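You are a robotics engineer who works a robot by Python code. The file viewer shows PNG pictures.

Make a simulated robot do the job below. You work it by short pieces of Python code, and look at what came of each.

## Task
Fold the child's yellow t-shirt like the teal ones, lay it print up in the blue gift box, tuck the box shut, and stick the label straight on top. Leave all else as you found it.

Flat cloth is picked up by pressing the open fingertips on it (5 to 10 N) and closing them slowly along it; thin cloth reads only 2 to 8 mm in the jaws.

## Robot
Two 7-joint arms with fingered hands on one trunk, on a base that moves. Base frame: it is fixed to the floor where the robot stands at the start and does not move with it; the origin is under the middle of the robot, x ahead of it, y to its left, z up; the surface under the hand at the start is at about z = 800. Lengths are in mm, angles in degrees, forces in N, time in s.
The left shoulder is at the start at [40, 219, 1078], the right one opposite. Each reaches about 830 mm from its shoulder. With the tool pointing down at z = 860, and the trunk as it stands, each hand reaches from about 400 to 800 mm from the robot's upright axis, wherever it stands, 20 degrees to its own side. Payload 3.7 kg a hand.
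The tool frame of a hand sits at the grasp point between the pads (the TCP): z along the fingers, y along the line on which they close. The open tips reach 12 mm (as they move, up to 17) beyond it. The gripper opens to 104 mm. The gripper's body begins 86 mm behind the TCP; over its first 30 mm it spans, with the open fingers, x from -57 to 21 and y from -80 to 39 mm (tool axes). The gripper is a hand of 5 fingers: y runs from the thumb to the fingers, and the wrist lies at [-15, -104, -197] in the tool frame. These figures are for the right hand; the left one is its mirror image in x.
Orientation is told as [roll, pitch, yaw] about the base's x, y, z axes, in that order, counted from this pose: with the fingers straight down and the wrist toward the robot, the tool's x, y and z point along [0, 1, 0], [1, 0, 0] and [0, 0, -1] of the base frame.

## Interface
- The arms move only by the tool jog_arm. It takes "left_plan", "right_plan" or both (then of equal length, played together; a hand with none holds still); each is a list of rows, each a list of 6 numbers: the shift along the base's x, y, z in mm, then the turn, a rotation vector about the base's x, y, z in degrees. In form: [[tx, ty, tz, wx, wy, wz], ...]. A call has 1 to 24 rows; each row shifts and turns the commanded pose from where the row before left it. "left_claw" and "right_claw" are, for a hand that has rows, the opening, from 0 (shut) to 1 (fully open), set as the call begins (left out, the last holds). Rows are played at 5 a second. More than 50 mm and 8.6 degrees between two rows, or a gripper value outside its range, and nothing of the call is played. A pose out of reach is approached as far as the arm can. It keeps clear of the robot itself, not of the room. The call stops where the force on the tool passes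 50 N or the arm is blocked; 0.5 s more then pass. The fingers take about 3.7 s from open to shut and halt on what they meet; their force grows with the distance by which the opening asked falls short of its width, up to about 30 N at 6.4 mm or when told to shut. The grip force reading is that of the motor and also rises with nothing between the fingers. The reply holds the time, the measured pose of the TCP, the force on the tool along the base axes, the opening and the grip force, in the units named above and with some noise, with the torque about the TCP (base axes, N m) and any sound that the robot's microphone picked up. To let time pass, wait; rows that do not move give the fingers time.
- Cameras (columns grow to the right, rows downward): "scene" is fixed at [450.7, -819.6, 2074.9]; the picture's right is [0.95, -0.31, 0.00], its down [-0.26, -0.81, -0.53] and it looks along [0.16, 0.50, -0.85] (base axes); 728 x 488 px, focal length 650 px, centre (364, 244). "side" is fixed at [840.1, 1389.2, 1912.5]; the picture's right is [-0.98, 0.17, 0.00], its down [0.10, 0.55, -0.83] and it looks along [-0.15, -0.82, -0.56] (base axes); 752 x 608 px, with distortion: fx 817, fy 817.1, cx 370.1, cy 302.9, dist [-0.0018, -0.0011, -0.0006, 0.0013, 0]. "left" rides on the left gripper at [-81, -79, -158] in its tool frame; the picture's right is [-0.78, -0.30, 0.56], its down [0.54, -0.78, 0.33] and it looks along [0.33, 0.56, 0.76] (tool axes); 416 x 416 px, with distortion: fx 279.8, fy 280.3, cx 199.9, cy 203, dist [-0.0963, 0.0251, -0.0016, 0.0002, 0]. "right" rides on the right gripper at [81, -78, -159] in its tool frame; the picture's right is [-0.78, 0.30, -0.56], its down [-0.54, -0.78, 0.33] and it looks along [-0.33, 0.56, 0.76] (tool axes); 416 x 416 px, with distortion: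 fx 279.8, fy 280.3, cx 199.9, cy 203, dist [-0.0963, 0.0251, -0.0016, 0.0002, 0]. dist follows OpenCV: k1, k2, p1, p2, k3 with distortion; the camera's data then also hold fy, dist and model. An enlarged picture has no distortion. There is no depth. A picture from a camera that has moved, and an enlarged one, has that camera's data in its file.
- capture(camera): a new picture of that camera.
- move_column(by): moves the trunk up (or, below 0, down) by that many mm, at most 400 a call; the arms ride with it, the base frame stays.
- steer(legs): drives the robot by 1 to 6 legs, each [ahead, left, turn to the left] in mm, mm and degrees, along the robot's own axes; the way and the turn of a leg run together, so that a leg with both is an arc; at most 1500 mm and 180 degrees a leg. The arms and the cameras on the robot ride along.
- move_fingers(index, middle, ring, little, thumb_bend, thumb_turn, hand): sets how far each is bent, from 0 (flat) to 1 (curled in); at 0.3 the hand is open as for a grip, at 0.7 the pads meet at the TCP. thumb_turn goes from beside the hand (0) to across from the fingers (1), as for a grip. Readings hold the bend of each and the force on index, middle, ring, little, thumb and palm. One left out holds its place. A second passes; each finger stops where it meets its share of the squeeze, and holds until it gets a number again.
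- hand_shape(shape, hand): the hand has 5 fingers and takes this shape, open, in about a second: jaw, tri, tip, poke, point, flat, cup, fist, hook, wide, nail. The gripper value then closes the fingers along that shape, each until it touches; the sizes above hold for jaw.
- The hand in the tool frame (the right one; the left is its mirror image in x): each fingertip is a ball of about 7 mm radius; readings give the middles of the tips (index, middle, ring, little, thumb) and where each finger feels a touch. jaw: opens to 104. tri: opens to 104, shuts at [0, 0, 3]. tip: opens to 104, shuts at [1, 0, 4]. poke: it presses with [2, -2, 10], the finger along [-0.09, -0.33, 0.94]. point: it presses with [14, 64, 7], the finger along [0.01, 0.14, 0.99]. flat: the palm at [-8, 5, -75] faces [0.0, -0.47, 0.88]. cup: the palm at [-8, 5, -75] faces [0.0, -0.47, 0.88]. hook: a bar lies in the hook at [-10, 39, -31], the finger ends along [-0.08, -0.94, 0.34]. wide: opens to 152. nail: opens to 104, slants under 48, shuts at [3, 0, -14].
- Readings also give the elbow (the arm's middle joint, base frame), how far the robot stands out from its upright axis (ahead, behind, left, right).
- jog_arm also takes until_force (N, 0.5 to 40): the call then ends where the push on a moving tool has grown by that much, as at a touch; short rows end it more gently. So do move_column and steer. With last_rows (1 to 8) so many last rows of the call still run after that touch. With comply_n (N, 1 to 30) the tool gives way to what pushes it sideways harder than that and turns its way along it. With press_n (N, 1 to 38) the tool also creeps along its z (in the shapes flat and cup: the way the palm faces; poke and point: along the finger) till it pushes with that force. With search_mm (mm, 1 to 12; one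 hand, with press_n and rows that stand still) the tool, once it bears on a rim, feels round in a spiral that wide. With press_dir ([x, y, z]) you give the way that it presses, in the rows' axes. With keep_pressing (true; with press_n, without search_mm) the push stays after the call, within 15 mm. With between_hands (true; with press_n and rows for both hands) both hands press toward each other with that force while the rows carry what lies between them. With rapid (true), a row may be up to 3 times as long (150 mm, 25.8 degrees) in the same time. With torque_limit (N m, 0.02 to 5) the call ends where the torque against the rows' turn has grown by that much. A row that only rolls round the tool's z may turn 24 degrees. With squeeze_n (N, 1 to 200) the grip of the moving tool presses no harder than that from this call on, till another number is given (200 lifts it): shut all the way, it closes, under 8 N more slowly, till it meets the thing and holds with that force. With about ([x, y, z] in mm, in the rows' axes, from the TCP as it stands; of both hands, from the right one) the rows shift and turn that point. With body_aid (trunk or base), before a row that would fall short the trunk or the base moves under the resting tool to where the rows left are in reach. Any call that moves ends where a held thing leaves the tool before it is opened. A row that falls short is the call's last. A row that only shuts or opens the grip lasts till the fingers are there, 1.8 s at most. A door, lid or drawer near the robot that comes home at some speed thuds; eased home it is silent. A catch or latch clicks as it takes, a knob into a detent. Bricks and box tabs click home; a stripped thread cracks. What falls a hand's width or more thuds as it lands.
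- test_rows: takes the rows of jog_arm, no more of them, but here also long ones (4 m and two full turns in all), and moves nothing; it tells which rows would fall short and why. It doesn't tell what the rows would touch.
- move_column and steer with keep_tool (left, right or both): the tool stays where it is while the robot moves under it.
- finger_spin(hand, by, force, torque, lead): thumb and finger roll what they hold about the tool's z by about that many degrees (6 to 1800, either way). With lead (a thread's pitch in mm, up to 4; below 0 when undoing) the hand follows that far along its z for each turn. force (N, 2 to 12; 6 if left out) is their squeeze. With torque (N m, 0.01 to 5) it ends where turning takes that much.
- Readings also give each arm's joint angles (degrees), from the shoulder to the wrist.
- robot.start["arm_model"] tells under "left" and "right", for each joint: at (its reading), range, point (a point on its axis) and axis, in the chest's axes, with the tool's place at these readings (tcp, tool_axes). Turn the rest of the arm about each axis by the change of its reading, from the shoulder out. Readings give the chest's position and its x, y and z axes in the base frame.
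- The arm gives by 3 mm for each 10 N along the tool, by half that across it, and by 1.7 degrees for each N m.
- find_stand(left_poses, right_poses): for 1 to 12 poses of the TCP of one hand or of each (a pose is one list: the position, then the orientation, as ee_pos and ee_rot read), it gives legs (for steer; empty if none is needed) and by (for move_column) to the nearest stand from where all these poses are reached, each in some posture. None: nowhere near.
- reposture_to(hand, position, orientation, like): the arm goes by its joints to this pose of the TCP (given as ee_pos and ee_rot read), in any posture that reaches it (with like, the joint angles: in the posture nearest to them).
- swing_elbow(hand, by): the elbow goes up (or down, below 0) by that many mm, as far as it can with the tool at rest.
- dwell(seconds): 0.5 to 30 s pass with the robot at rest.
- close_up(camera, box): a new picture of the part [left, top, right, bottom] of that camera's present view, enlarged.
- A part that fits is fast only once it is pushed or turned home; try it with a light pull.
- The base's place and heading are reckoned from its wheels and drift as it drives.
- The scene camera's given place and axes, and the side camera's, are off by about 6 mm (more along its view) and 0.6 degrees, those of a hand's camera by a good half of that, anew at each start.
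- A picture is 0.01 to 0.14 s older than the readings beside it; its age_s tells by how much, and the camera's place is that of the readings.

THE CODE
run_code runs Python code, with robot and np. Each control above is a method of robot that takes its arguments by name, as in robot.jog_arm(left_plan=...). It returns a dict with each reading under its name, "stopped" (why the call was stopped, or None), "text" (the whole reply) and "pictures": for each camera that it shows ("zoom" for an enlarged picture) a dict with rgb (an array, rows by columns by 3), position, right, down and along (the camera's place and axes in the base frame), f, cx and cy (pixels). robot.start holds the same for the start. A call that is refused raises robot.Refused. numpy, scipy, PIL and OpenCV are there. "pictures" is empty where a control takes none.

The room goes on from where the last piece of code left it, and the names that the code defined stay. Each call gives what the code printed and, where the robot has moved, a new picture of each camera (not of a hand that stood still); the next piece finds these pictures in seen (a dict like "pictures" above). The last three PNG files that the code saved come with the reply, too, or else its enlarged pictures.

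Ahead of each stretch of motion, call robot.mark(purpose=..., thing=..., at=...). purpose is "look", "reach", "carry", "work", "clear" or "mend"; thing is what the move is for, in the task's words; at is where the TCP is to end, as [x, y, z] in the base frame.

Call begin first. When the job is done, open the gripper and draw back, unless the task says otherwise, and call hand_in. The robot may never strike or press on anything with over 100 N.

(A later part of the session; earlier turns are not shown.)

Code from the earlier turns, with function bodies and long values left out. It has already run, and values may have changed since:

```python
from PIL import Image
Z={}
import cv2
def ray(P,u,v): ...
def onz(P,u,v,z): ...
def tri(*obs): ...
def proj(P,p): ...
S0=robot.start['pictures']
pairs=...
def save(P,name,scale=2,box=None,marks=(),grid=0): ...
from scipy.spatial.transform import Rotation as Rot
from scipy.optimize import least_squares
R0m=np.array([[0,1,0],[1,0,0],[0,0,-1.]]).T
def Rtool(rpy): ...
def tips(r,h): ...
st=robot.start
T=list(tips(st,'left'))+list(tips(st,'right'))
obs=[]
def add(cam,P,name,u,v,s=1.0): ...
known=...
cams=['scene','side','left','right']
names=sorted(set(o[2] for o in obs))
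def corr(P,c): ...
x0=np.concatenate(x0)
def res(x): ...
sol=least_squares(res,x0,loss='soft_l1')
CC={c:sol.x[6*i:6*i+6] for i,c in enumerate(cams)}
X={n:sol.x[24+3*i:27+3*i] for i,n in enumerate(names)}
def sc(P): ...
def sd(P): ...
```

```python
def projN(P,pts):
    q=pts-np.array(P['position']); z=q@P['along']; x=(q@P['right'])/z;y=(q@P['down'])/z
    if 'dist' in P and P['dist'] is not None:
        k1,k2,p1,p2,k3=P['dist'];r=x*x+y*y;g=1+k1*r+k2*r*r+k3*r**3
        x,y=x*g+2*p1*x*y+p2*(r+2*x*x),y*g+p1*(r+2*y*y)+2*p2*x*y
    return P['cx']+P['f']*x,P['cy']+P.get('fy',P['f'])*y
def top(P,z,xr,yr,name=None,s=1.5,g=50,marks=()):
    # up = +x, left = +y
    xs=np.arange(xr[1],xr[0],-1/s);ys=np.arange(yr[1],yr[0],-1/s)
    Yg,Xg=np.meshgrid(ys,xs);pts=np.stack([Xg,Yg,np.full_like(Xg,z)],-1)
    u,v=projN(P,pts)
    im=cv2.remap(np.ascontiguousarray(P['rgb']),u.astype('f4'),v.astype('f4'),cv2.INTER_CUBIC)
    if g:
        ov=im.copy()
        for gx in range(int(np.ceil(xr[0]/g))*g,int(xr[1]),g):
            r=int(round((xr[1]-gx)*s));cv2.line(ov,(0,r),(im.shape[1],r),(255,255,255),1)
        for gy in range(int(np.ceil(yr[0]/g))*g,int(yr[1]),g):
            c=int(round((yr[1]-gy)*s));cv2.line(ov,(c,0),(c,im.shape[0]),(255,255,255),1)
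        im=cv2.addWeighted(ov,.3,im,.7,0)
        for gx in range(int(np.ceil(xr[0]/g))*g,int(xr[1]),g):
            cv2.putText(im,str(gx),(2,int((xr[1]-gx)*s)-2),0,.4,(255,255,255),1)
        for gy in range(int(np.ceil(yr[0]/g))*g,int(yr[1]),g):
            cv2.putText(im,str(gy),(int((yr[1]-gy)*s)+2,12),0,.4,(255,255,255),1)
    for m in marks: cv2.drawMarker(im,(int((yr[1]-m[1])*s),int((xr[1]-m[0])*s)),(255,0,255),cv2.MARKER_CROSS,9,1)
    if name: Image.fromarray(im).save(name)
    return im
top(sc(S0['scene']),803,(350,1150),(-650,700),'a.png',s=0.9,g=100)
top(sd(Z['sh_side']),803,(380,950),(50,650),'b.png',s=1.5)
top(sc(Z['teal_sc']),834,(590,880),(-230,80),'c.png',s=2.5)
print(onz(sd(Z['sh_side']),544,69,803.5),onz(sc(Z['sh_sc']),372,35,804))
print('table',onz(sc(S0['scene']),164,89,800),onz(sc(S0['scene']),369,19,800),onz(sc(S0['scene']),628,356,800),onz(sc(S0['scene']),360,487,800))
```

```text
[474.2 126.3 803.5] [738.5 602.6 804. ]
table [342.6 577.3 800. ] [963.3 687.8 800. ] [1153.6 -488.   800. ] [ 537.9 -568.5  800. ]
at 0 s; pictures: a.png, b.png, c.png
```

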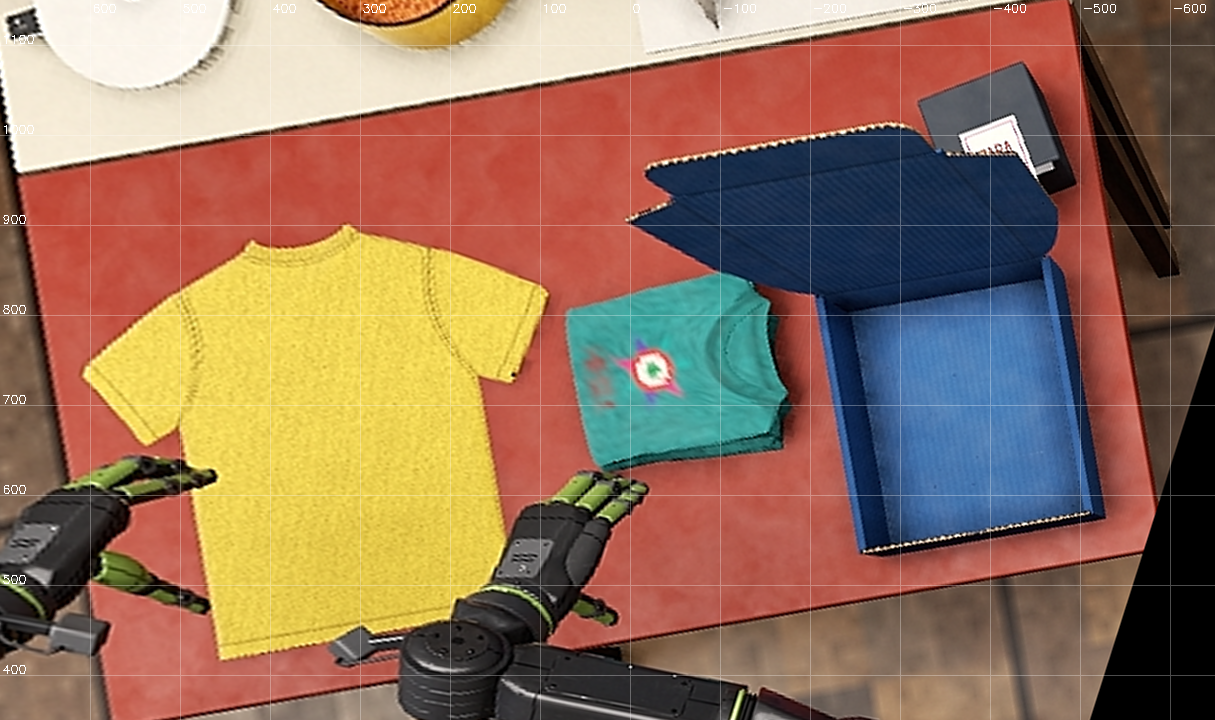

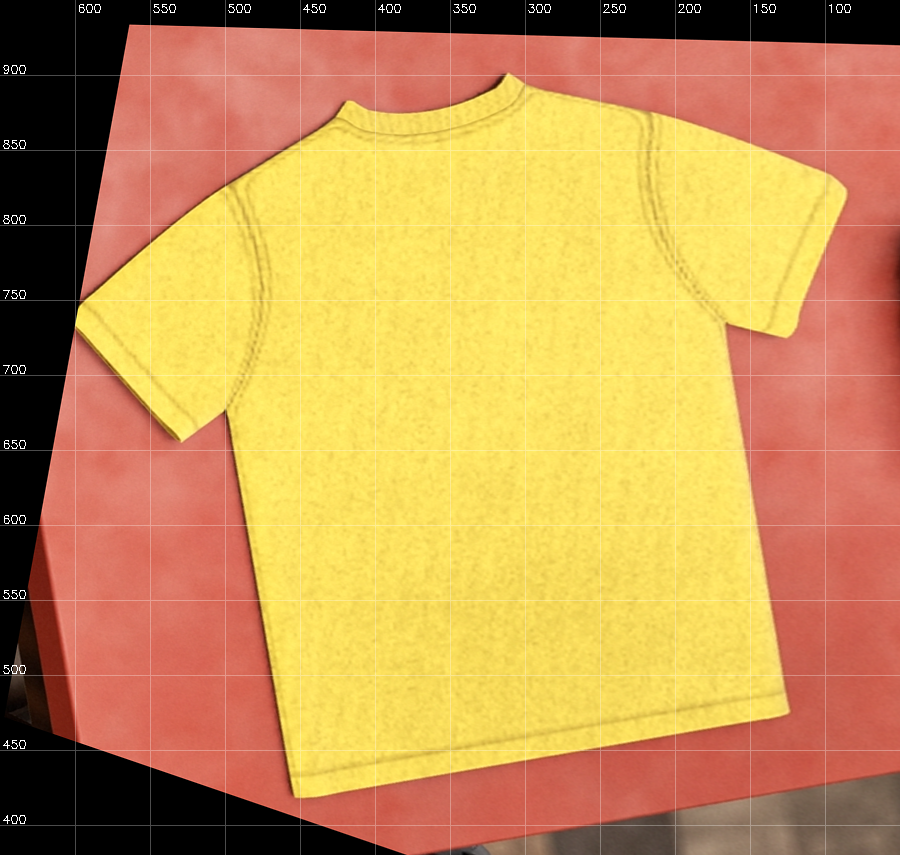

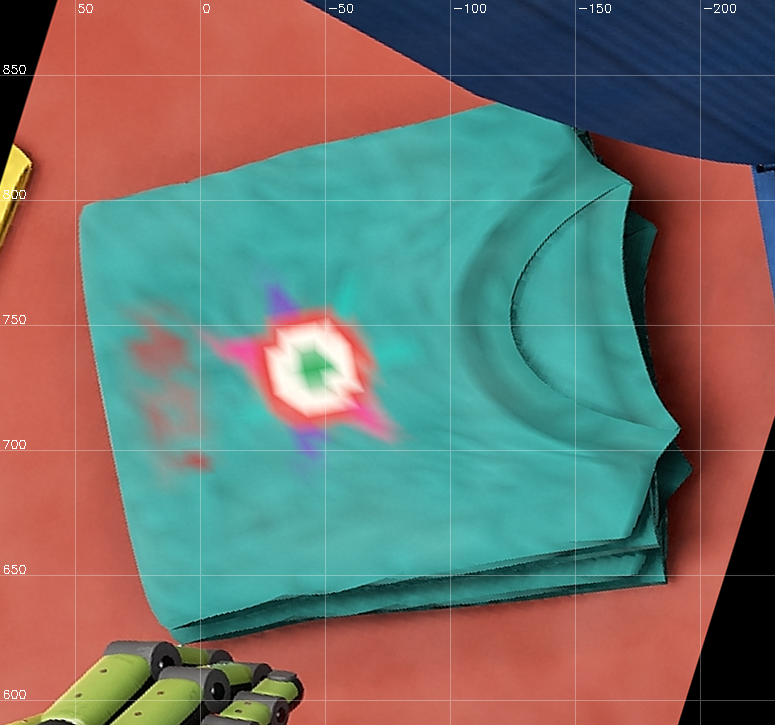

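```python
TH=9.66
H0=np.array([447,290.3,0.]);U=np.array([np.cos(np.radians(TH)),np.sin(np.radians(TH)),0]);V=np.array([-U[1],U[0],0]);W=np.array([0,0,1.])
RT=np.stack([U,V,W],1)
def B(u,v,z): return H0+u*U+v*V+z*W
def Tb(p): return (np.array(p,float)-H0)@RT
for n in names: print(n,Tb(X[n]))
AM=robot.start['arm_model']
def fk(h,q,full=False):
    m=AM[h];R=np.eye(3);t=np.zeros(3);pts=[]
    for i in range(7):
        p=np.array(m['point'][i]);a=np.array(m['axis'][i]);a=a/np.linalg.norm(a)
        pts.append(R@p+t)
        Ri=Rot.from_rotvec(a*np.radians(q[i]-m['at'][i])).as_matrix()
        t=R@(p-Ri@p)+t;R=R@Ri
    P=R@np.array(m['tcp'])+t;A=R@np.array(m['tool_axes']).T
    return (P,A,np.array(pts)) if full else (P,A)
def ik(h,p,Rm,q0=None,w=0.02):
    m=AM[h];lo,hi=np.array(m['range']).T;mid=(lo+hi)/2;half=(hi-lo)/2
    q0=np.array(m['at']) if q0 is None else np.clip(q0,lo+.6,hi-.6)
    def f(q):
        P,A=fk(h,q);return np.r_[P-p,3*np.degrees(Rot.from_matrix(A@Rm.T).as_rotvec()),2.0*((q-mid)/half)**5,w*(q-q0)]
    s=least_squares(f,q0,bounds=(lo+.5,hi-.5),max_nfev=60)
    return s.x,np.linalg.norm(s.fun[:3]),np.linalg.norm(s.fun[3:6])/3,np.min(np.minimum(s.x-lo,hi-s.x))
def chk(h,u,v,z,rpy,stand,cz,q0=None):
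    p=np.array([u-stand[0],v-stand[1],z-cz]);return ik(h,p,Rtool(rpy),q0)
for su,cz in [(-330,1078),(-330,1150),(-360,1078),(-300,1120)]:
    print('stand',su,cz)
    for h,u,v,z,y in [('left',15,-160,812,-80),('left',15,-15,820,-80),('left',15,-160,812,-60),('right',320,-240,812,60),('right',320,-88,960,60),('right',320,65,820,60),('right',320,65,820,45),('right',420,-70,815,30),('right',420,-70,815,0),('right',30,-70,825,30)]:
        q,e,er,mg=chk(h,u,v,z,[0,0,y],(su,0),cz)
        print(' ',h,u,v,z,y,q,round(e,1),round(er,1),round(mg),fk(h,q,True)[2][3])
```

```text
Lin [ 136.7  -64.8 1018.7]
Lth [  22.   -36.9 1017.3]
Rin [  67.9 -406.8  995.2]
Rli [  58.9 -455.8 1017.9]
Rth [ -49.4 -392.9  995.5]
backL_top [ 262.4 -583.9  868. ]
blk_farL [ 442.7 -724.2  875.5]
blk_farR [ 465.5 -838.9  875.8]
colL [451.2  53.5 803.9]
colR [451.7 -53.4 804.1]
farL [ 398.9 -761.7  877.9]
farR [ 410.2 -819.7  878.3]
flapL_tip [ 262.  -537.5 1111.3]
flapR_tip [ 263.3 -870.6 1110.7]
frontL_top [ -11.1 -582.8  865.6]
frontR_top [ -10.1 -827.9  865.7]
hemL [  1.1 166.4 803.9]
logo [ 224.1 -380.7  836.9]
pitL [261.4 167.  803.2]
pitR [ 262.  -170.2  803.2]
shL [408.7 143.  803.1]
shR [ 410.1 -140.9  803.8]
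slL_low [246.4 203.3 805.5]
slR_low [ 246.8 -206.5  805.6]
slR_top [ 339.2 -262.5  804.5]
ta [ 131.8 -306.5  833.6]
tb [ 303.4 -302.4  836.1]
tc [ 177.5 -517.4  831.4]
td [ 278.1 -514.9  831.4]
stand -330 1078
  left 15 -160 812 -80 [ 63.6   5.7 -76.5 102.2  59.3 -68.4  10.6] 0.0 0.0 29 [ 324.4  230.6 -135.7]
  left 15 -15 820 -80 [ 58.7  31.2 -68.1 121.1  68.  -69.7   1.6] 0.0 0.0 23 [ 281.8  367.1 -138. ]
  left 15 -160 812 -60 [ 64.2   4.5 -79.9 107.3  44.8 -74.7  37.9] 0.0 0.0 27 [ 325.6  223.5 -133.5]
  right 320 -240 812 60 [ 110.9   33.3 -146.5   82.7  -92.6    5.7 -171.5] 25.0 24.4 1 [ 296.7 -384.8   82.2]
  right 320 -88 960 60 [ 105.8   28.6 -104.6   78.7  -90.    44.2 -171.5] 23.5 20.5 1 [ 315.5 -355.    74.8]
  right 320 65 820 60 [  92.7    5.1 -111.8   59.4  -90.1   31.5 -171.5] 17.5 13.9 1 [ 355.1 -229.6    8.7]
  right 320 65 820 45 [  88.4    2.2 -102.7   49.7  -90.3   40.8 -171.5] 6.2 4.3 1 [ 355.1 -212.5  -12.2]
  right 420 -70 815 30 [  86.4    6.5 -103.9   34.7  -90.2   36.6 -171.5] 17.9 9.8 1 [ 354.  -236.5  -23.7]
  right 420 -70 815 0 [  82.3   -8.5  -79.1    8.2 -116.8   46.9 -157.2] 7.2 2.5 6 [ 346.2 -153.4  -36.4]
  right 30 -70 825 30 [  69.7   44.3  -82.7  137.3 -137.5   78.1 -116.9] 0.0 0.0 7 [ 264.5 -427.3  -80.2]
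stand -330 1150
  left 15 -160 812 -80 [ 56.1   6.5 -80.5  97.6  53.1 -61.6   6.5] 0.0 0.0 29 [ 303.3  234.6 -172.8]
  left 15 -15 820 -80 [ 51.9  32.1 -73.7 116.4  60.9 -61.6  -3. ] 0.0 0.0 28 [ 261.   370.6 -166.3]
  left 15 -160 812 -60 [ 55.1   5.5 -83.1 102.6  36.3 -68.3  34.3] 0.0 0.0 28 [ 299.8  228.9 -178.6]
  right 320 -240 812 60 [ 101.    30.8 -146.5   75.7  -95.3    0.2 -171.5] 23.8 22.8 1 [ 313.7 -372.8   37.8]
  right 320 -88 960 60 [ 104.2   26.7 -115.5   78.7  -90.1   32.7 -171.5] 20.8 18.8 1 [ 322.1 -346.5   64.1]
  right 320 65 820 60 [  87.2    1.8 -118.9   54.2  -90.1   23.2 -171.5] 18.5 14.0 1 [ 354.4 -212.5  -24. ]
  right 320 65 820 45 [  82.5   -0.4 -108.8   44.9  -90.3   32.7 -171.5] 7.8 5.1 1 [ 351.2 -198.4  -46.3]
  right 420 -70 815 30 [  79.8    3.9 -107.8   29.8  -90.2   28.8 -171.5] 22.6 10.8 1 [ 349.4 -222.4  -60.9]
  right 420 -70 815 0 [  75.4   -8.3  -81.7    7.9 -118.6   38.2 -154. ] 14.4 4.3 6 [ 339.4 -154.2  -74.2]
  right 30 -70 825 30 [  59.8   44.3  -87.9  132.2 -151.    71.4 -117.2] 0.0 0.0 12 [ 246.6 -426.9 -119.8]
stand -360 1078
  left 15 -160 812 -80 [ 64.    5.2 -74.6  96.4  62.1 -67.4   4.6] 0.0 0.0 28 [ 325.8  228.1 -133. ]
  left 15 -15 820 -80 [ 59.1  29.8 -66.3 114.8  70.6 -69.8  -3.9] 0.0 0.0 29 [ 285.9  360.3 -137.9]
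  left 15 -160 812 -60 [ 64.7   4.7 -78.1 102.   47.3 -72.1  32.7] 0.0 0.0 28 [ 327.   224.7 -130.5]
  right 320 -240 812 60 [ 108.7   30.2 -146.5   77.   -91.4    4.3 -171.5] 28.2 26.9 1 [ 307.8 -369.9   74.8]
  right 320 -88 960 60 [ 106.1   25.6 -107.4   73.4  -90.    40.7 -171.5] 27.1 23.4 1 [ 321.8 -339.9   76.7]
  right 320 65 820 60 [  92.1    2.6 -113.4   53.7  -90.1   29.1 -171.5] 23.3 17.4 1 [ 355.3 -216.     4.8]
  right 320 65 820 45 [  88.1   -0.6 -104.4   43.6  -90.2   38.1 -171.5] 12.9 8.2 1 [ 354.2 -196.9  -14.4]
  right 420 -70 815 30 [  85.5    3.5 -105.3   28.8  -90.2   32.8 -171.5] 29.2 13.8 1 [ 354.  -219.8  -29.1]
  right 420 -70 815 0 [  81.9   -8.1  -83.5    7.8 -113.5   41.1 -156.4] 22.3 7.1 6 [ 346.2 -155.7  -40.1]
  right 30 -70 825 30 [  70.5   43.8  -81.7  131.5 -135.1   74.8 -121.2] 0.0 0.0 13 [ 267.4 -425.1  -77.5]
stand -300 1120
  left 15 -160 812 -80 [ 58.4   6.4 -81.  105.2  51.9 -66.   14. ] 0.0 0.0 29 [ 309.9  234.3 -162.4]
  left 15 -15 820 -80 [ 54.   33.  -73.6 124.6  59.9 -65.5   4.5] 0.0 0.0 19 [ 265.   375.1 -156.5]
  left 15 -160 812 -60 [ 57.8   4.6 -83.9 109.7  36.7 -74.1  40.5] 0.0 0.0 28 [ 308.1  224.3 -166. ]
  right 320 -240 812 60 [ 107.1   35.1 -146.5   84.5  -95.8    3.9 -171.5] 21.1 20.9 1 [ 296.4 -393.4   63.3]
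  right 320 -88 960 60 [ 105.    30.8 -108.9   84.3  -90.1   40.3 -171.5] 18.5 16.7 1 [ 311.6 -366.1   67.8]
  right 320 65 820 60 [  90.3    5.8 -114.7   62.3  -90.1   28.5 -171.5] 12.7 10.4 1 [ 355.  -233.7   -5.7]
  right 320 65 820 45 [  84.9    3.9 -104.    53.5  -91.3   38.5 -171.5] 1.2 0.9 1 [ 353.7 -222.   -31.9]
  right 420 -70 815 30 [  83.4    8.7 -104.9   38.8  -90.2   35.2 -171.5] 10.6 6.2 1 [ 351.5 -248.5  -40.2]
  right 420 -70 815 0 [  78.    -0.4  -84.2   26.2 -121.4   49.9 -144.3] 0.1 0.0 23 [ 348.2 -197.7  -63. ]
  right 30 -70 825 30 [  62.8   44.6  -88.   140.2 -149.1   78.  -113.1] 0.0 0.0 4 [ 251.5 -428.4 -108.1]
at 0 s; pictures: none, as the robot has not moved
```

```python
def ony(P,u,v,y):
    o,d=ray(P,u,v); return o+d*(y-o[1])/d[1]
Z['rob']=robot.close_up(camera='side',box=[490,80,752,608])['pictures']['zoom']
print(ony(sd(S0['side']),612,335,140),ony(sd(S0['side']),617,222,140),ony(sd(S0['side']),580,180,-140),ony(sd(S0['side']),570,290,-140))
qn=np.array([80.9,49.0,-49.7,102.6,62.6,-97.3,41.0])
for su,cz in [(-310,1078),(-310,1030)]:
    print('stand',su,cz)
    for h,u,v,z,y in [('left',15,-160,812,-80),('left',15,-15,820,-80),('left',15,-88,880,-80),('right',320,-240,812,60),('right',320,-88,960,60),('right',320,65,820,60),('right',420,-70,815,45),('right',420,-70,815,30),('right',420,-70,815,0),('right',30,-70,825,30),('right',30,-70,825,45)]:
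        q,e,er,mg=chk(h,u,v,z,[0,0,y],(su,0),cz,qn)
        print(' ',h,u,v,z,y,q,round(e,1),round(er,1),round(mg),fk(h,q,True)[2][3])
P=[list(B(320,-240,812))+[0,0,TH+60],list(B(320,65,820))+[0,0,TH+60],list(B(420,-70,815))+[0,0,TH+30],list(B(30,-70,825))+[0,0,TH+30],list(B(15,160,812))+[0,0,TH+80]]
Q=[list(B(320,240,812))+[0,0,TH-60],list(B(320,-65,820))+[0,0,TH-60],list(B(420,70,815))+[0,0,TH-30],list(B(30,70,825))+[0,0,TH-30],list(B(15,-160,812))+[0,0,TH-80]]
r=robot.find_stand(left_poses=[[float(x) for x in p] for p in Q],right_poses=[[float(x) for x in p] for p in P]);print(r)
print(B(-310,0,0))
```

```text
[113.9 140.  923.6] [ 150.6  140.  1188.7] [ 101.4 -140.  1140.2] [  82.8 -140.   851.7]
stand -310 1078
  left 15 -160 812 -80 [ 63.3   5.7 -77.8 105.9  57.3 -69.2  14.5] 0.0 0.0 29 [ 323.6  230.8 -137.4]
  left 15 -15 820 -80 [ 58.5  31.9 -69.4 125.1  66.  -69.9   5.4] 0.0 0.0 19 [ 279.7  370.3 -138.3]
  left 15 -88 880 -80 [ 68.9  16.8 -69.6 118.3  68.4 -75.5  15. ] 0.0 0.0 26 [ 328.7  292.4 -103.1]
  right 320 -240 812 60 [ 65.6  29.8 -44.6  50.   81.7 -75.8 -52.8] 0.0 0.0 39 [ 300.6 -365.3 -102.7]
  right 320 -88 960 60 [ 81.9  17.5 -51.4  54.9  79.5 -81.5 -28.9] 0.0 0.0 34 [ 343.6 -300.4  -29.7]
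  right 320 65 820 60 [ 73.3  -2.3 -59.   39.9  71.3 -62.5 -27.5] 0.0 0.0 21 [ 343.6 -190.   -79.8]
  right 420 -70 815 45 [ 80.6  -3.4 -46.3   8.   69.6 -53.4 -44.1] 10.7 4.1 6 [ 351.5 -186.7  -36.6]
  right 420 -70 815 30 [ 80.8  -4.7 -51.1   8.7  63.5 -50.6 -23.7] 3.5 1.3 7 [ 350.5 -178.5  -36.7]
  right 420 -70 815 0 [ 79.3  -3.3 -67.   21.5  47.5 -54.9  28.6] 0.1 0.0 20 [ 349.2 -182.9  -49.5]
  right 30 -70 825 30 [ 59.1  42.8 -73.  141.1  39.6 -85.7  59.9] 0.0 0.0 3 [ 251.7 -421.3 -120.2]
  right 30 -70 825 45 [ 56.2  46.5 -67.9 138.6  48.4 -75.7  40.3] 0.0 0.0 5 [ 234.6 -437.1 -121.9]
stand -310 1030
  left 15 -160 812 -80 [ 69.1   4.8 -74.7 107.2  62.7 -72.7  16.9] 0.0 0.0 28 [ 336.6  225.6 -106.9]
  left 15 -15 820 -80 [ 64.2  30.7 -65.5 126.3  72.4 -74.4   8.3] 0.0 0.0 18 [ 295.4  364.6 -114. ]
  left 15 -88 880 -80 [ 75.1  15.5 -66.  117.6  74.9 -78.5  16.9] 0.0 0.0 26 [340.  285.7 -70.3]
  right 320 -240 812 60 [ 70.1  30.9 -45.4  51.9  82.8 -79.7 -49.3] 0.0 0.0 35 [ 305.4 -370.4  -80.8]
  right 320 -88 960 60 [ 87.9  15.9 -51.4  50.7  81.2 -85.  -28.9] 0.0 0.0 30 [ 347.2 -291.5    2.3]
  right 320 65 820 60 [ 77.5  -1.7 -58.2  41.9  72.2 -66.8 -24.8] 0.0 0.0 21 [ 349.  -193.2  -57. ]
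  right 420 -70 815 45 [ 85.   -3.4 -45.4   8.   68.3 -58.1 -42. ] 8.9 3.5 6 [ 353.4 -187.   -12. ]
  right 420 -70 815 30 [ 85.2  -4.3 -52.    9.5  64.3 -55.6 -22. ] 1.9 0.7 8 [ 352.6 -180.1  -12.8]
  right 420 -70 815 0 [ 83.   -1.6 -66.2  25.9  48.3 -60.7  29.1] 0.1 0.0 21 [ 352.8 -192.8  -29.4]
  right 30 -70 825 30 [ 69.9  42.4 -71.7 142.4  50.9 -88.3  63.2] 0.1 0.0 2 [ 272.  -419.6  -78.1]
  right 30 -70 825 45 [ 64.5  45.8 -64.9 139.8  58.1 -79.9  42.6] 0.0 0.0 4 [ 253.  -434.3  -92.2]
{'stopped': None, 'text': 'legs: None\nby: None', 'legs': None, 'by': None, 'pictures': {}}
[141.4 238.3   0. ]
at 0 s; pictures: scene, side, 016_zoom.png
```

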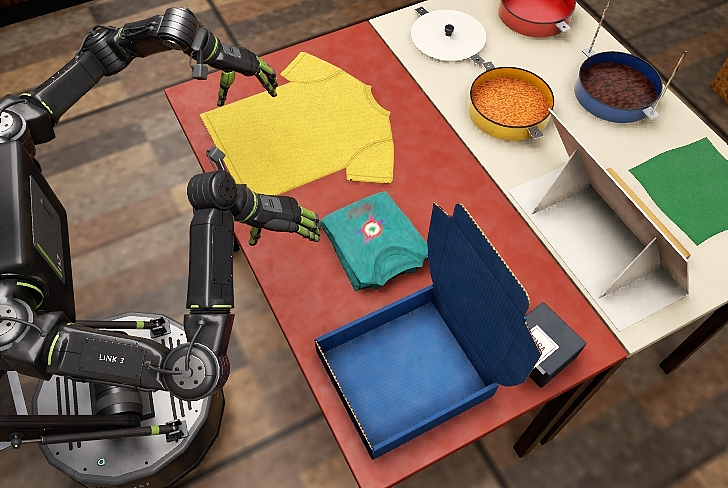

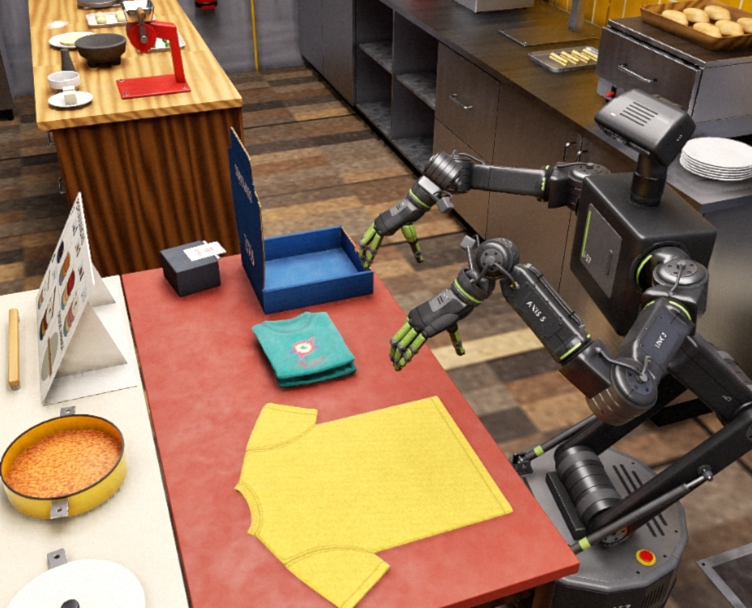

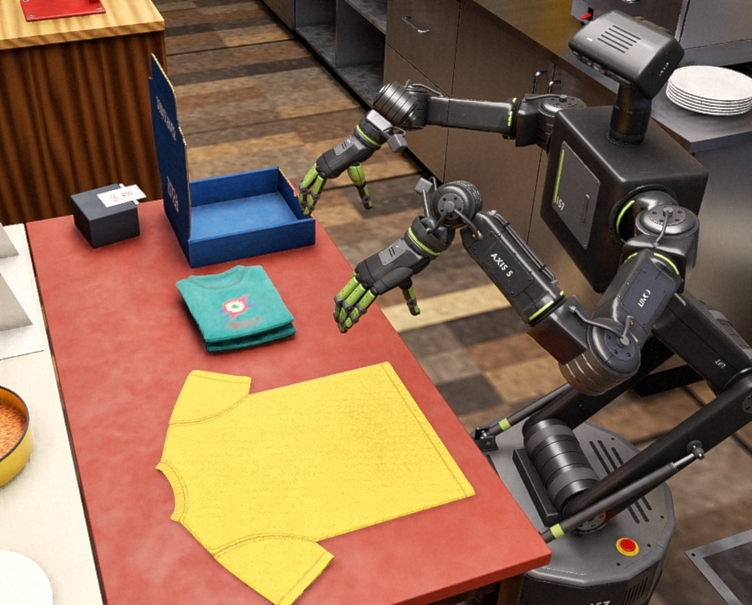

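```python
LAST=[robot.start]
def brief(r,hands=('left','right')):
    print('t',r.get('time'),'stopped',r.get('stopped'))
    for h in hands:
        if h+'_ee_pos' in r:
            rp=np.array(r[h+'_ee_rot'],float);rp[2]-=TH
            print(' ',h,'T',Tb(r[h+'_ee_pos']),'rpy',rp,'F',np.array(r[h+'_force'])@RT,'w',r[h+'_gripper_width'],'g',r[h+'_grip_force'],'ff',r.get(h+'_finger forces'),'q',np.round(r[h+'_joint angles']))
    keys=('time','left_','right_','trunk travel','robot x','stands out','chest','at ')
    for l in r['text'].split('\n'):
        if not l.startswith(keys): print('  >',l)
def do(name,show=True,**k):
    r=getattr(robot,name)(**k)
    if 'left_ee_pos' in r: LAST[0]=r
    if show: brief(r)
    return r
def fl(x): return [float(a) for a in x]
def cur(h):
    r=LAST[0];return np.array(r[h+'_ee_pos'],float),Rtool(r[h+'_ee_rot'])
def RTt(roll=0,pitch=0,yaw=0): return RT@Rtool([roll,pitch,yaw])
def rpy(Rm): return fl(Rot.from_matrix(Rm@R0m.T).as_euler('xyz',degrees=True))
def leg_to(x,y,hd):
    x0,y0,h0=LAST[0]['robot x, y, heading'];d=np.array([x-x0,y-y0]);t=np.radians(hd-h0);a=np.radians(h0)+t/2
    c,s=np.cos(a),np.sin(a);k=1/np.sinc(t/2/np.pi)
    return [float(k*(c*d[0]+s*d[1])),float(k*(-s*d[0]+c*d[1])),float(hd-h0)]
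p=B(-325,0,0);leg=leg_to(p[0],p[1],TH);print(leg,p)
robot.mark(purpose='reach',thing='yellow t-shirt',at=fl(B(315,-232,930)))
r=do('steer',legs=[leg]);print(r['robot x, y, heading'],r['chest position'],r['stands out'])
```

```text
[145.28165861942088, 224.65675273299084, 9.96] [126.6 235.8   0. ]
t 2.5 stopped None
  left T [ 206.8  261.3 1021.5] rpy [-0.1 -0.3 -0.1] F [-0.  -0.1  0.3] w 103.8 g 0.1 ff [0.1, 0.0, 0.0, 0.1, 0.0, 0.0] q [ 81.  49. -50. 103.  63. -97.  41.]
  right T [198.9 -99.2 998.4] rpy [ 0.1 -0.2 -0.2] F [-0.3 -0.4 -0.3] w 103.8 g 0.0 ff [0.0, 0.1, 0.0, 0.1, 0.1, 0.1] q [  86.   31.  -63.  104. -123.  101. -118.]
[127.7, 237.3, 9.9] [128.1, 240.6, 1077.5] [610.0, 390.0, 530.0, 440.0]
at 3 s; pictures: scene, right, left, side
```

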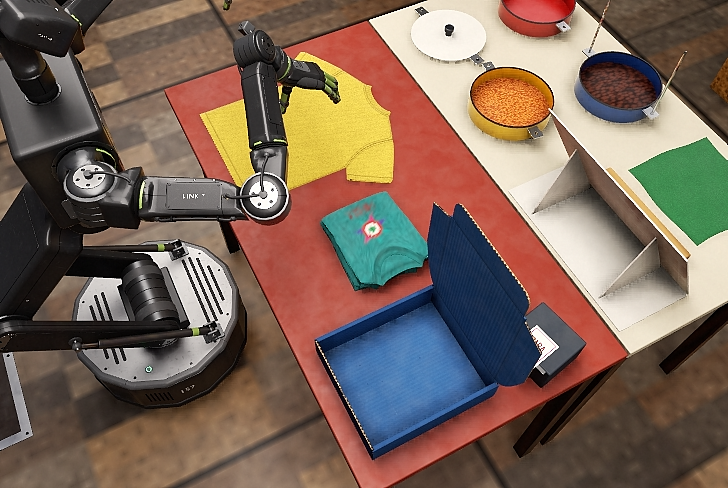

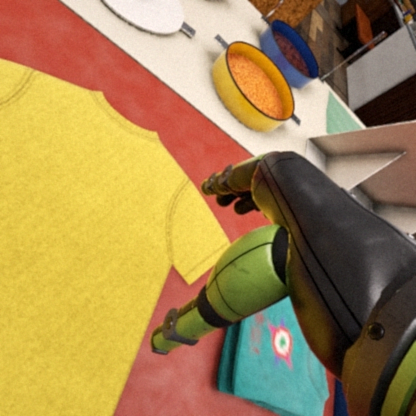

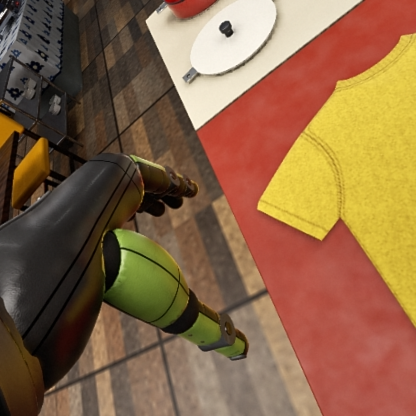

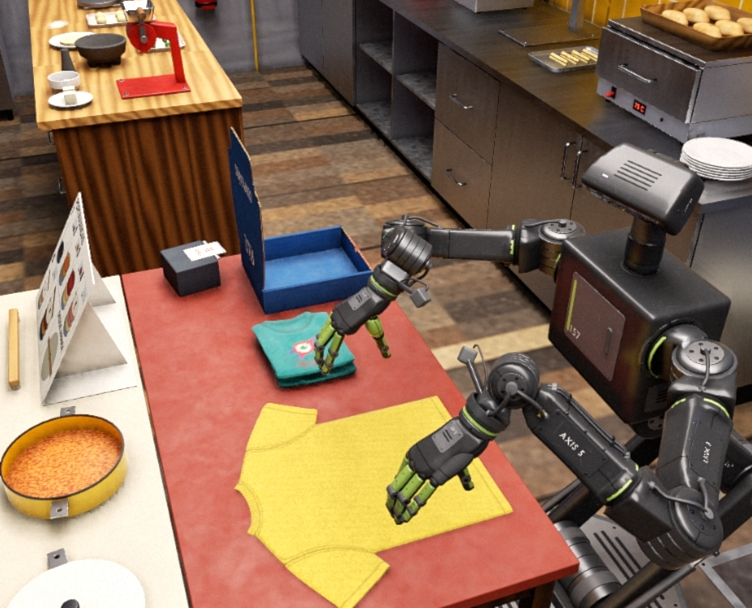

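```python
X['hemR']=onz(sd(Z['sh_side']),544,69,803.5);X['slL_top']=onz(sc(Z['sh_sc']),372,35,804)
SH=[X[n] for n in list(pairs)+['hemR','slL_top','logo']]
save(seen['right'],'a.png',2,marks=SH);save(seen['left'],'b.png',2,marks=SH)
def chestT(r=None):
    r=r or LAST[0];return np.array(r['chest position'],float),np.array(r['chest axes'],float).T
def ikw(h,p,Rm,q0=None):
    c,A=chestT();return ik(h,A.T@(p-c),A.T@Rm,q0)
def fkw(h,q):
    c,A=chestT();P,Rm,pts=fk(h,q,True);return c+A@P,A@Rm,c+pts@A.T
q0=np.array(LAST[0]['right_joint angles'])
q1,e,er,mg=ikw('right',B(315,-232,920),RTt(yaw=60),qn);print(q1,e,er,mg)
for s in np.linspace(0,1,11):
    P,Rm,pts=fkw('right',q0+(q1-q0)*s);print(Tb(P),Tb(pts[5]),Tb(pts[3]))
```

```text
[ 78.   29.5 -46.6  48.3  83.7 -84.4 -47.6] 0.023102915928397458 0.011469801410860814 30.619473465114083
[ 196.9 -100.  1000.2] [  91.2 -115.1 1196.8] [  -2.7 -362.3 1069.7]
[ 175.7  -14.9 1015.6] [ 117.3 -129.2 1198.9] [  -2.6 -361.7 1066. ]
[ 162.1   46.3 1085.8] [ 142.4 -145.7 1199. ] [  -2.5 -361.2 1062.4]
[ 183.    58.6 1189. ] [ 166.1 -164.3 1196.9] [  -2.4 -360.7 1058.7]
[ 246.3   12.1 1281.6] [ 188.3 -184.8 1192.5] [  -2.5 -360.2 1055. ]
[ 336.   -80.2 1319.4] [ 208.6 -206.9 1185.9] [  -2.5 -359.8 1051.3]
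[ 419.9 -185.4 1280.8] [ 226.9 -230.2 1176.8] [  -2.7 -359.3 1047.6]
[ 466.  -265.1 1178.9] [ 242.9 -254.5 1165.4] [  -2.9 -358.8 1043.9]
[ 457.8 -294.5 1055. ] [ 256.5 -279.4 1151.6] [  -3.1 -358.4 1040.1]
[ 400.3 -274.7  958. ] [ 267.5 -304.7 1135.6] [  -3.4 -358.  1036.4]
[ 315. -232.  920.] [ 275.7 -329.9 1117.3] [  -3.8 -357.5 1032.6]
at 3 s; pictures: a.png, b.png
```

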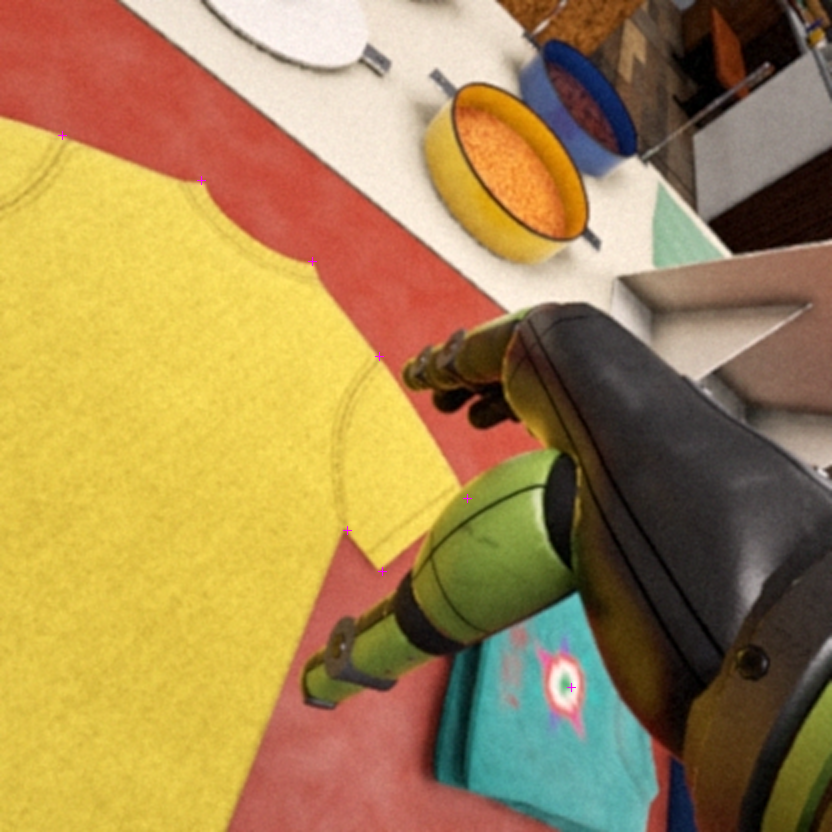

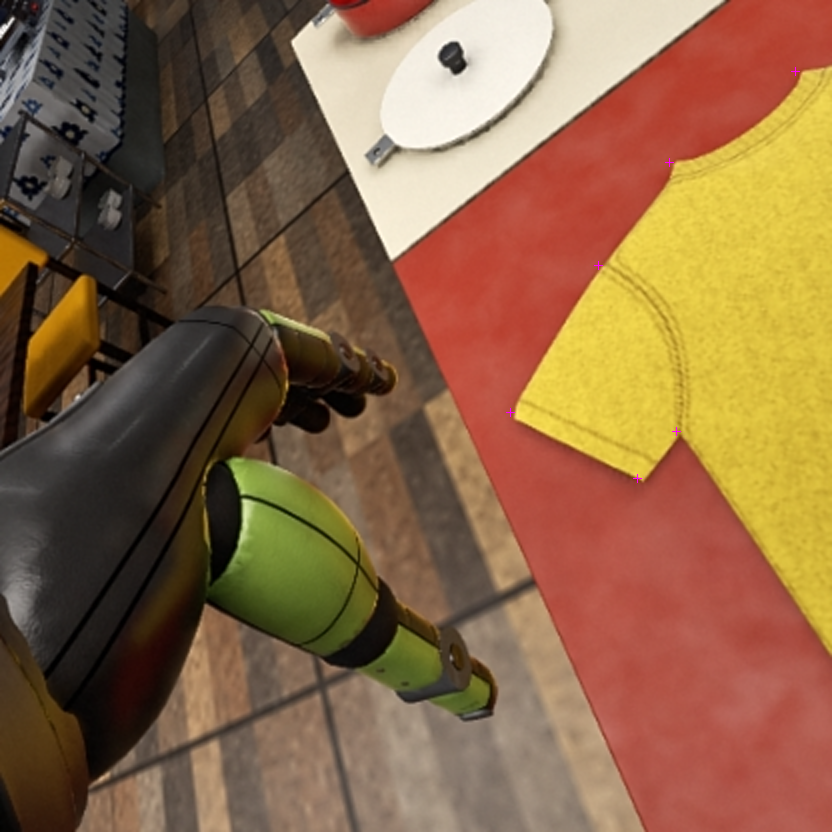

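```python
robot.mark(purpose='reach',thing='yellow t-shirt, right sleeve',at=fl(B(318,-240,930)))
try:
    r=do('reposture_to',hand='right',position=fl(B(318,-240,930)),orientation=rpy(RTt(yaw=60)),like=fl(q1))
except robot.Refused as e: print('refused',e)
```

```text
t 9.5 stopped None
  left T [ 207.   260.8 1021.6] rpy [-0.1 -0.3  0. ] F [ 0.1 -0.1  0.2] w 103.8 g 0.1 ff [0.1, 0.0, 0.1, 0.0, 0.0, 0.1] q [ 81.  49. -50. 103.  63. -97.  41.]
  right T [ 318.4 -240.   929.7] rpy [-0.2 -0.1 60. ] F [ 0.2 -0.3 -0.1] w 103.8 g 0.1 ff [0.0, 0.1, 0.0, 0.0, 0.0, 0.0] q [ 79.  29. -44.  47.  82. -86. -49.]
at 9 s; pictures: scene, right, side
```

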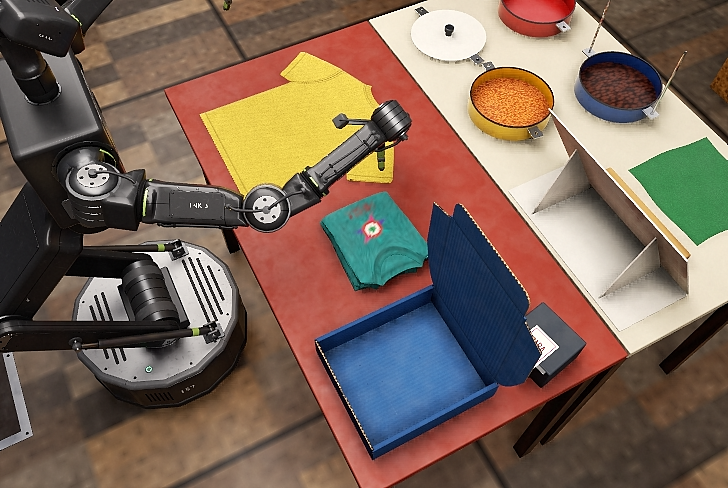

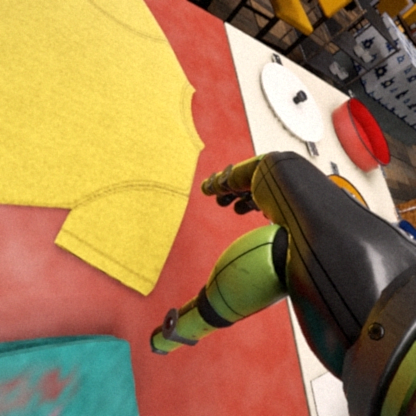

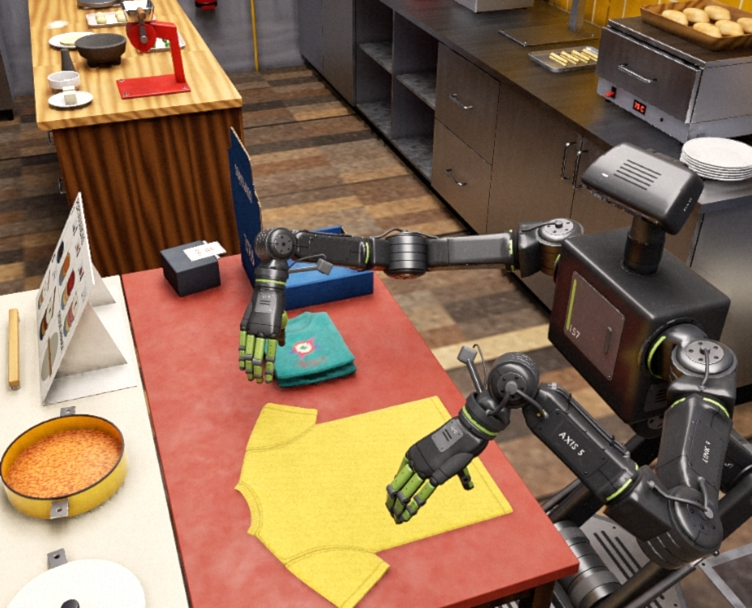

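```python
from scipy.spatial.transform import Slerp
from math import comb
def bez(pts,s):
    n=len(pts)-1;return sum(comb(n,i)*s**i*(1-s)**(n-i)*np.array(p,float) for i,p in enumerate(pts))
def ease(t): return 0.35*t+0.65*(t*t*(3-2*t))
def slerp(Ra,Rb,s): return Rot.from_rotvec(s*Rot.from_matrix(Rb@Ra.T).as_rotvec()).as_matrix()@Ra
def path(h,pts,Rm,n,start=None,rs=1.0):
    p0,Ra=start or cur(h);Rm=Ra if Rm is None else Rm
    S=np.linspace(0,1,200);C=np.array([bez([p0]+list(pts),s) for s in S]);L=np.r_[0,np.cumsum(np.linalg.norm(np.diff(C,axis=0),axis=1))+1e-9*np.arange(1,200)]
    out=[]
    for i in range(1,n+1):
        e=ease(i/n);s=np.interp(e*L[-1],L,S);out.append((bez([p0]+list(pts),s),slerp(Ra,Rm,ease(min(1,i/n/rs)))))
    return out
def rows(h,poses,start=None):
    p,Ra=start or cur(h);o=[]
    for q,Rb in poses:
        o.append(fl(q-p)+fl(np.degrees(Rot.from_matrix(Rb@Ra.T).as_rotvec())));p,Ra=q,Rb
    return o
def mx(rw): a=np.array(rw);return round(np.linalg.norm(a[:,:3],axis=1).max(),1),round(np.linalg.norm(a[:,3:],axis=1).max(),1)
def plan(L=None,R=None):
    k={}
    if L is not None:k['left_plan']=rows('left',L)
    if R is not None:k['right_plan']=rows('right',R)
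    return k
def test(L=None,R=None):
    k=plan(L,R);print({a:mx(b) for a,b in k.items()});t=robot.test_rows(**k);print(t['text']);return t
def jog(L=None,R=None,**kw): return do('jog_arm',**plan(L,R),**kw)
Z['slv']=robot.close_up(camera='right',box=[40,170,200,330])['pictures']['zoom']
nR=np.array([0.519,0.855]);eR=np.array([0.855,-0.519])
gR=np.array([339.2,-262.5])-27*eR+24*nR
gL=np.array([18,-166.5+24]);print(gR,gL)
L=path('left',[B(90,0,990),B(gL[0],gL[1],930),B(gL[0],gL[1],830)],RTt(yaw=-88),16)
R=path('right',[B(gR[0],gR[1],880),B(gR[0],gR[1],830)],RTt(yaw=59),16)
t=test(L,R)
```

```text
[ 328.6 -228. ] [  18.  -142.5]
{'left_plan': (np.float64(42.6), np.float64(7.3)), 'right_plan': (np.float64(8.4), np.float64(0.1))}
every row is in reach
left fingertips at the last pose, as now bent (base frame): [[493.0, 94.0, 828.0], [510.0, 97.0, 827.0], [527.0, 99.0, 831.0], [541.0, 105.0, 850.0], [476.0, 210.0, 829.0]]
right fingertips at the last pose, as now bent (base frame): [[824.0, 177.0, 827.0], [840.0, 171.0, 826.0], [856.0, 165.0, 830.0], [870.0, 158.0, 849.0], [787.0, 66.0, 828.0]]
at 9 s; pictures: scene, side, 023_zoom.png
```

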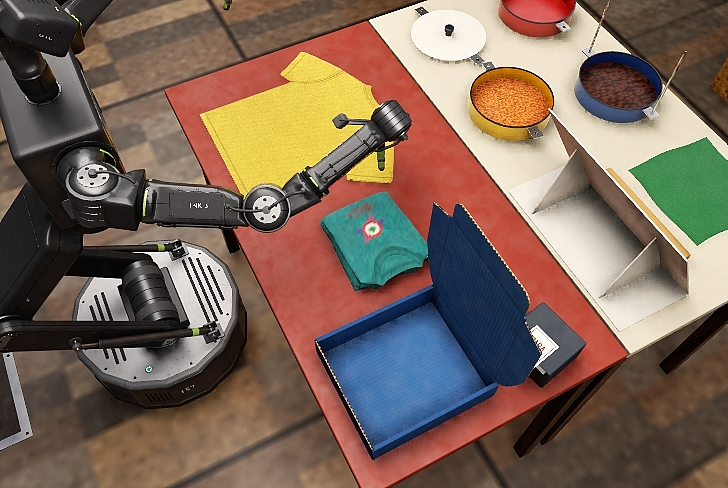

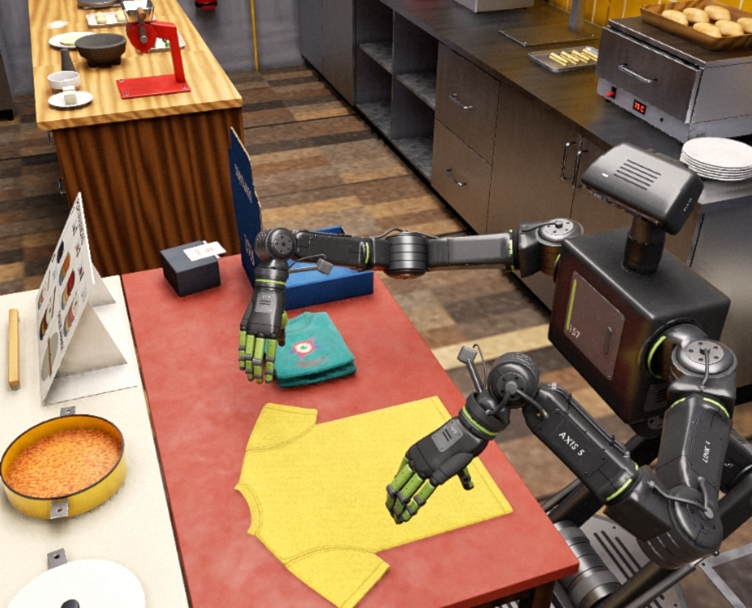

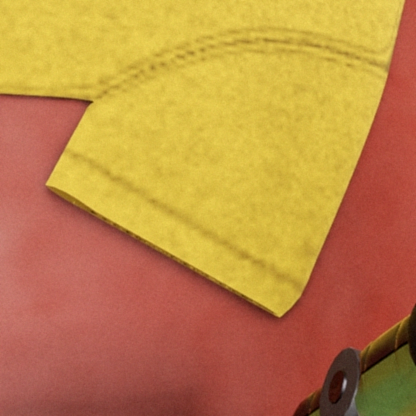

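```python
print(Tb(onz(Z['slv'],48,186,805)),Tb(onz(Z['slv'],281,317,805)),Tb(onz(Z['slv'],92,100,804)))
robot.mark(purpose='reach',thing='yellow t-shirt, right sleeve and hem corner',at=fl(B(gR[0],gR[1],820)))
r=jog(L,R,left_claw=0.41,right_claw=0.41)
print(r['left_fingertips'],r['right_fingertips'])
```

```text
[ 245.1 -206.3  805. ] [ 333.8 -262.4  805. ] [ 259.7 -171.3  804. ]
t 13.8 stopped None
  left T [  17.  -142.7  831.1] rpy [  0.    0.2 -88.2] F [-0.1  0.   0. ] w 43.2 g 0.1 ff [0.0, 0.0, 0.1, 0.0, 0.0, 0.1] q [ 65.   7. -73. 104.  67. -71.   1.]
  right T [ 328.1 -227.7  830.8] rpy [ 0.2 -0.1 58.7] F [-0.3 -0.1  0. ] w 42.9 g 0.0 ff [0.1, 0.0, 0.0, 0.1, 0.0, 0.1] q [ 70.  26. -44.  44.  80. -77. -53.]
  > left joints allow a turn about the tool's z of: [110.0, -130.0]
  > right joints allow a turn about the tool's z of: [150.0, -10.0]
[[-5.7, 28.2, 3.9], [11.6, 29.4, 3.2], [27.2, 28.9, 0.0], [42.0, 30.6, -12.4], [0.2, -29.1, 3.1]] [[6.3, 27.9, 4.4], [-10.6, 29.9, 3.0], [-26.7, 28.3, -0.2], [-42.5, 31.1, -12.5], [0.5, -29.0, 2.9]]
at 14 s; pictures: scene, right, left, side
```

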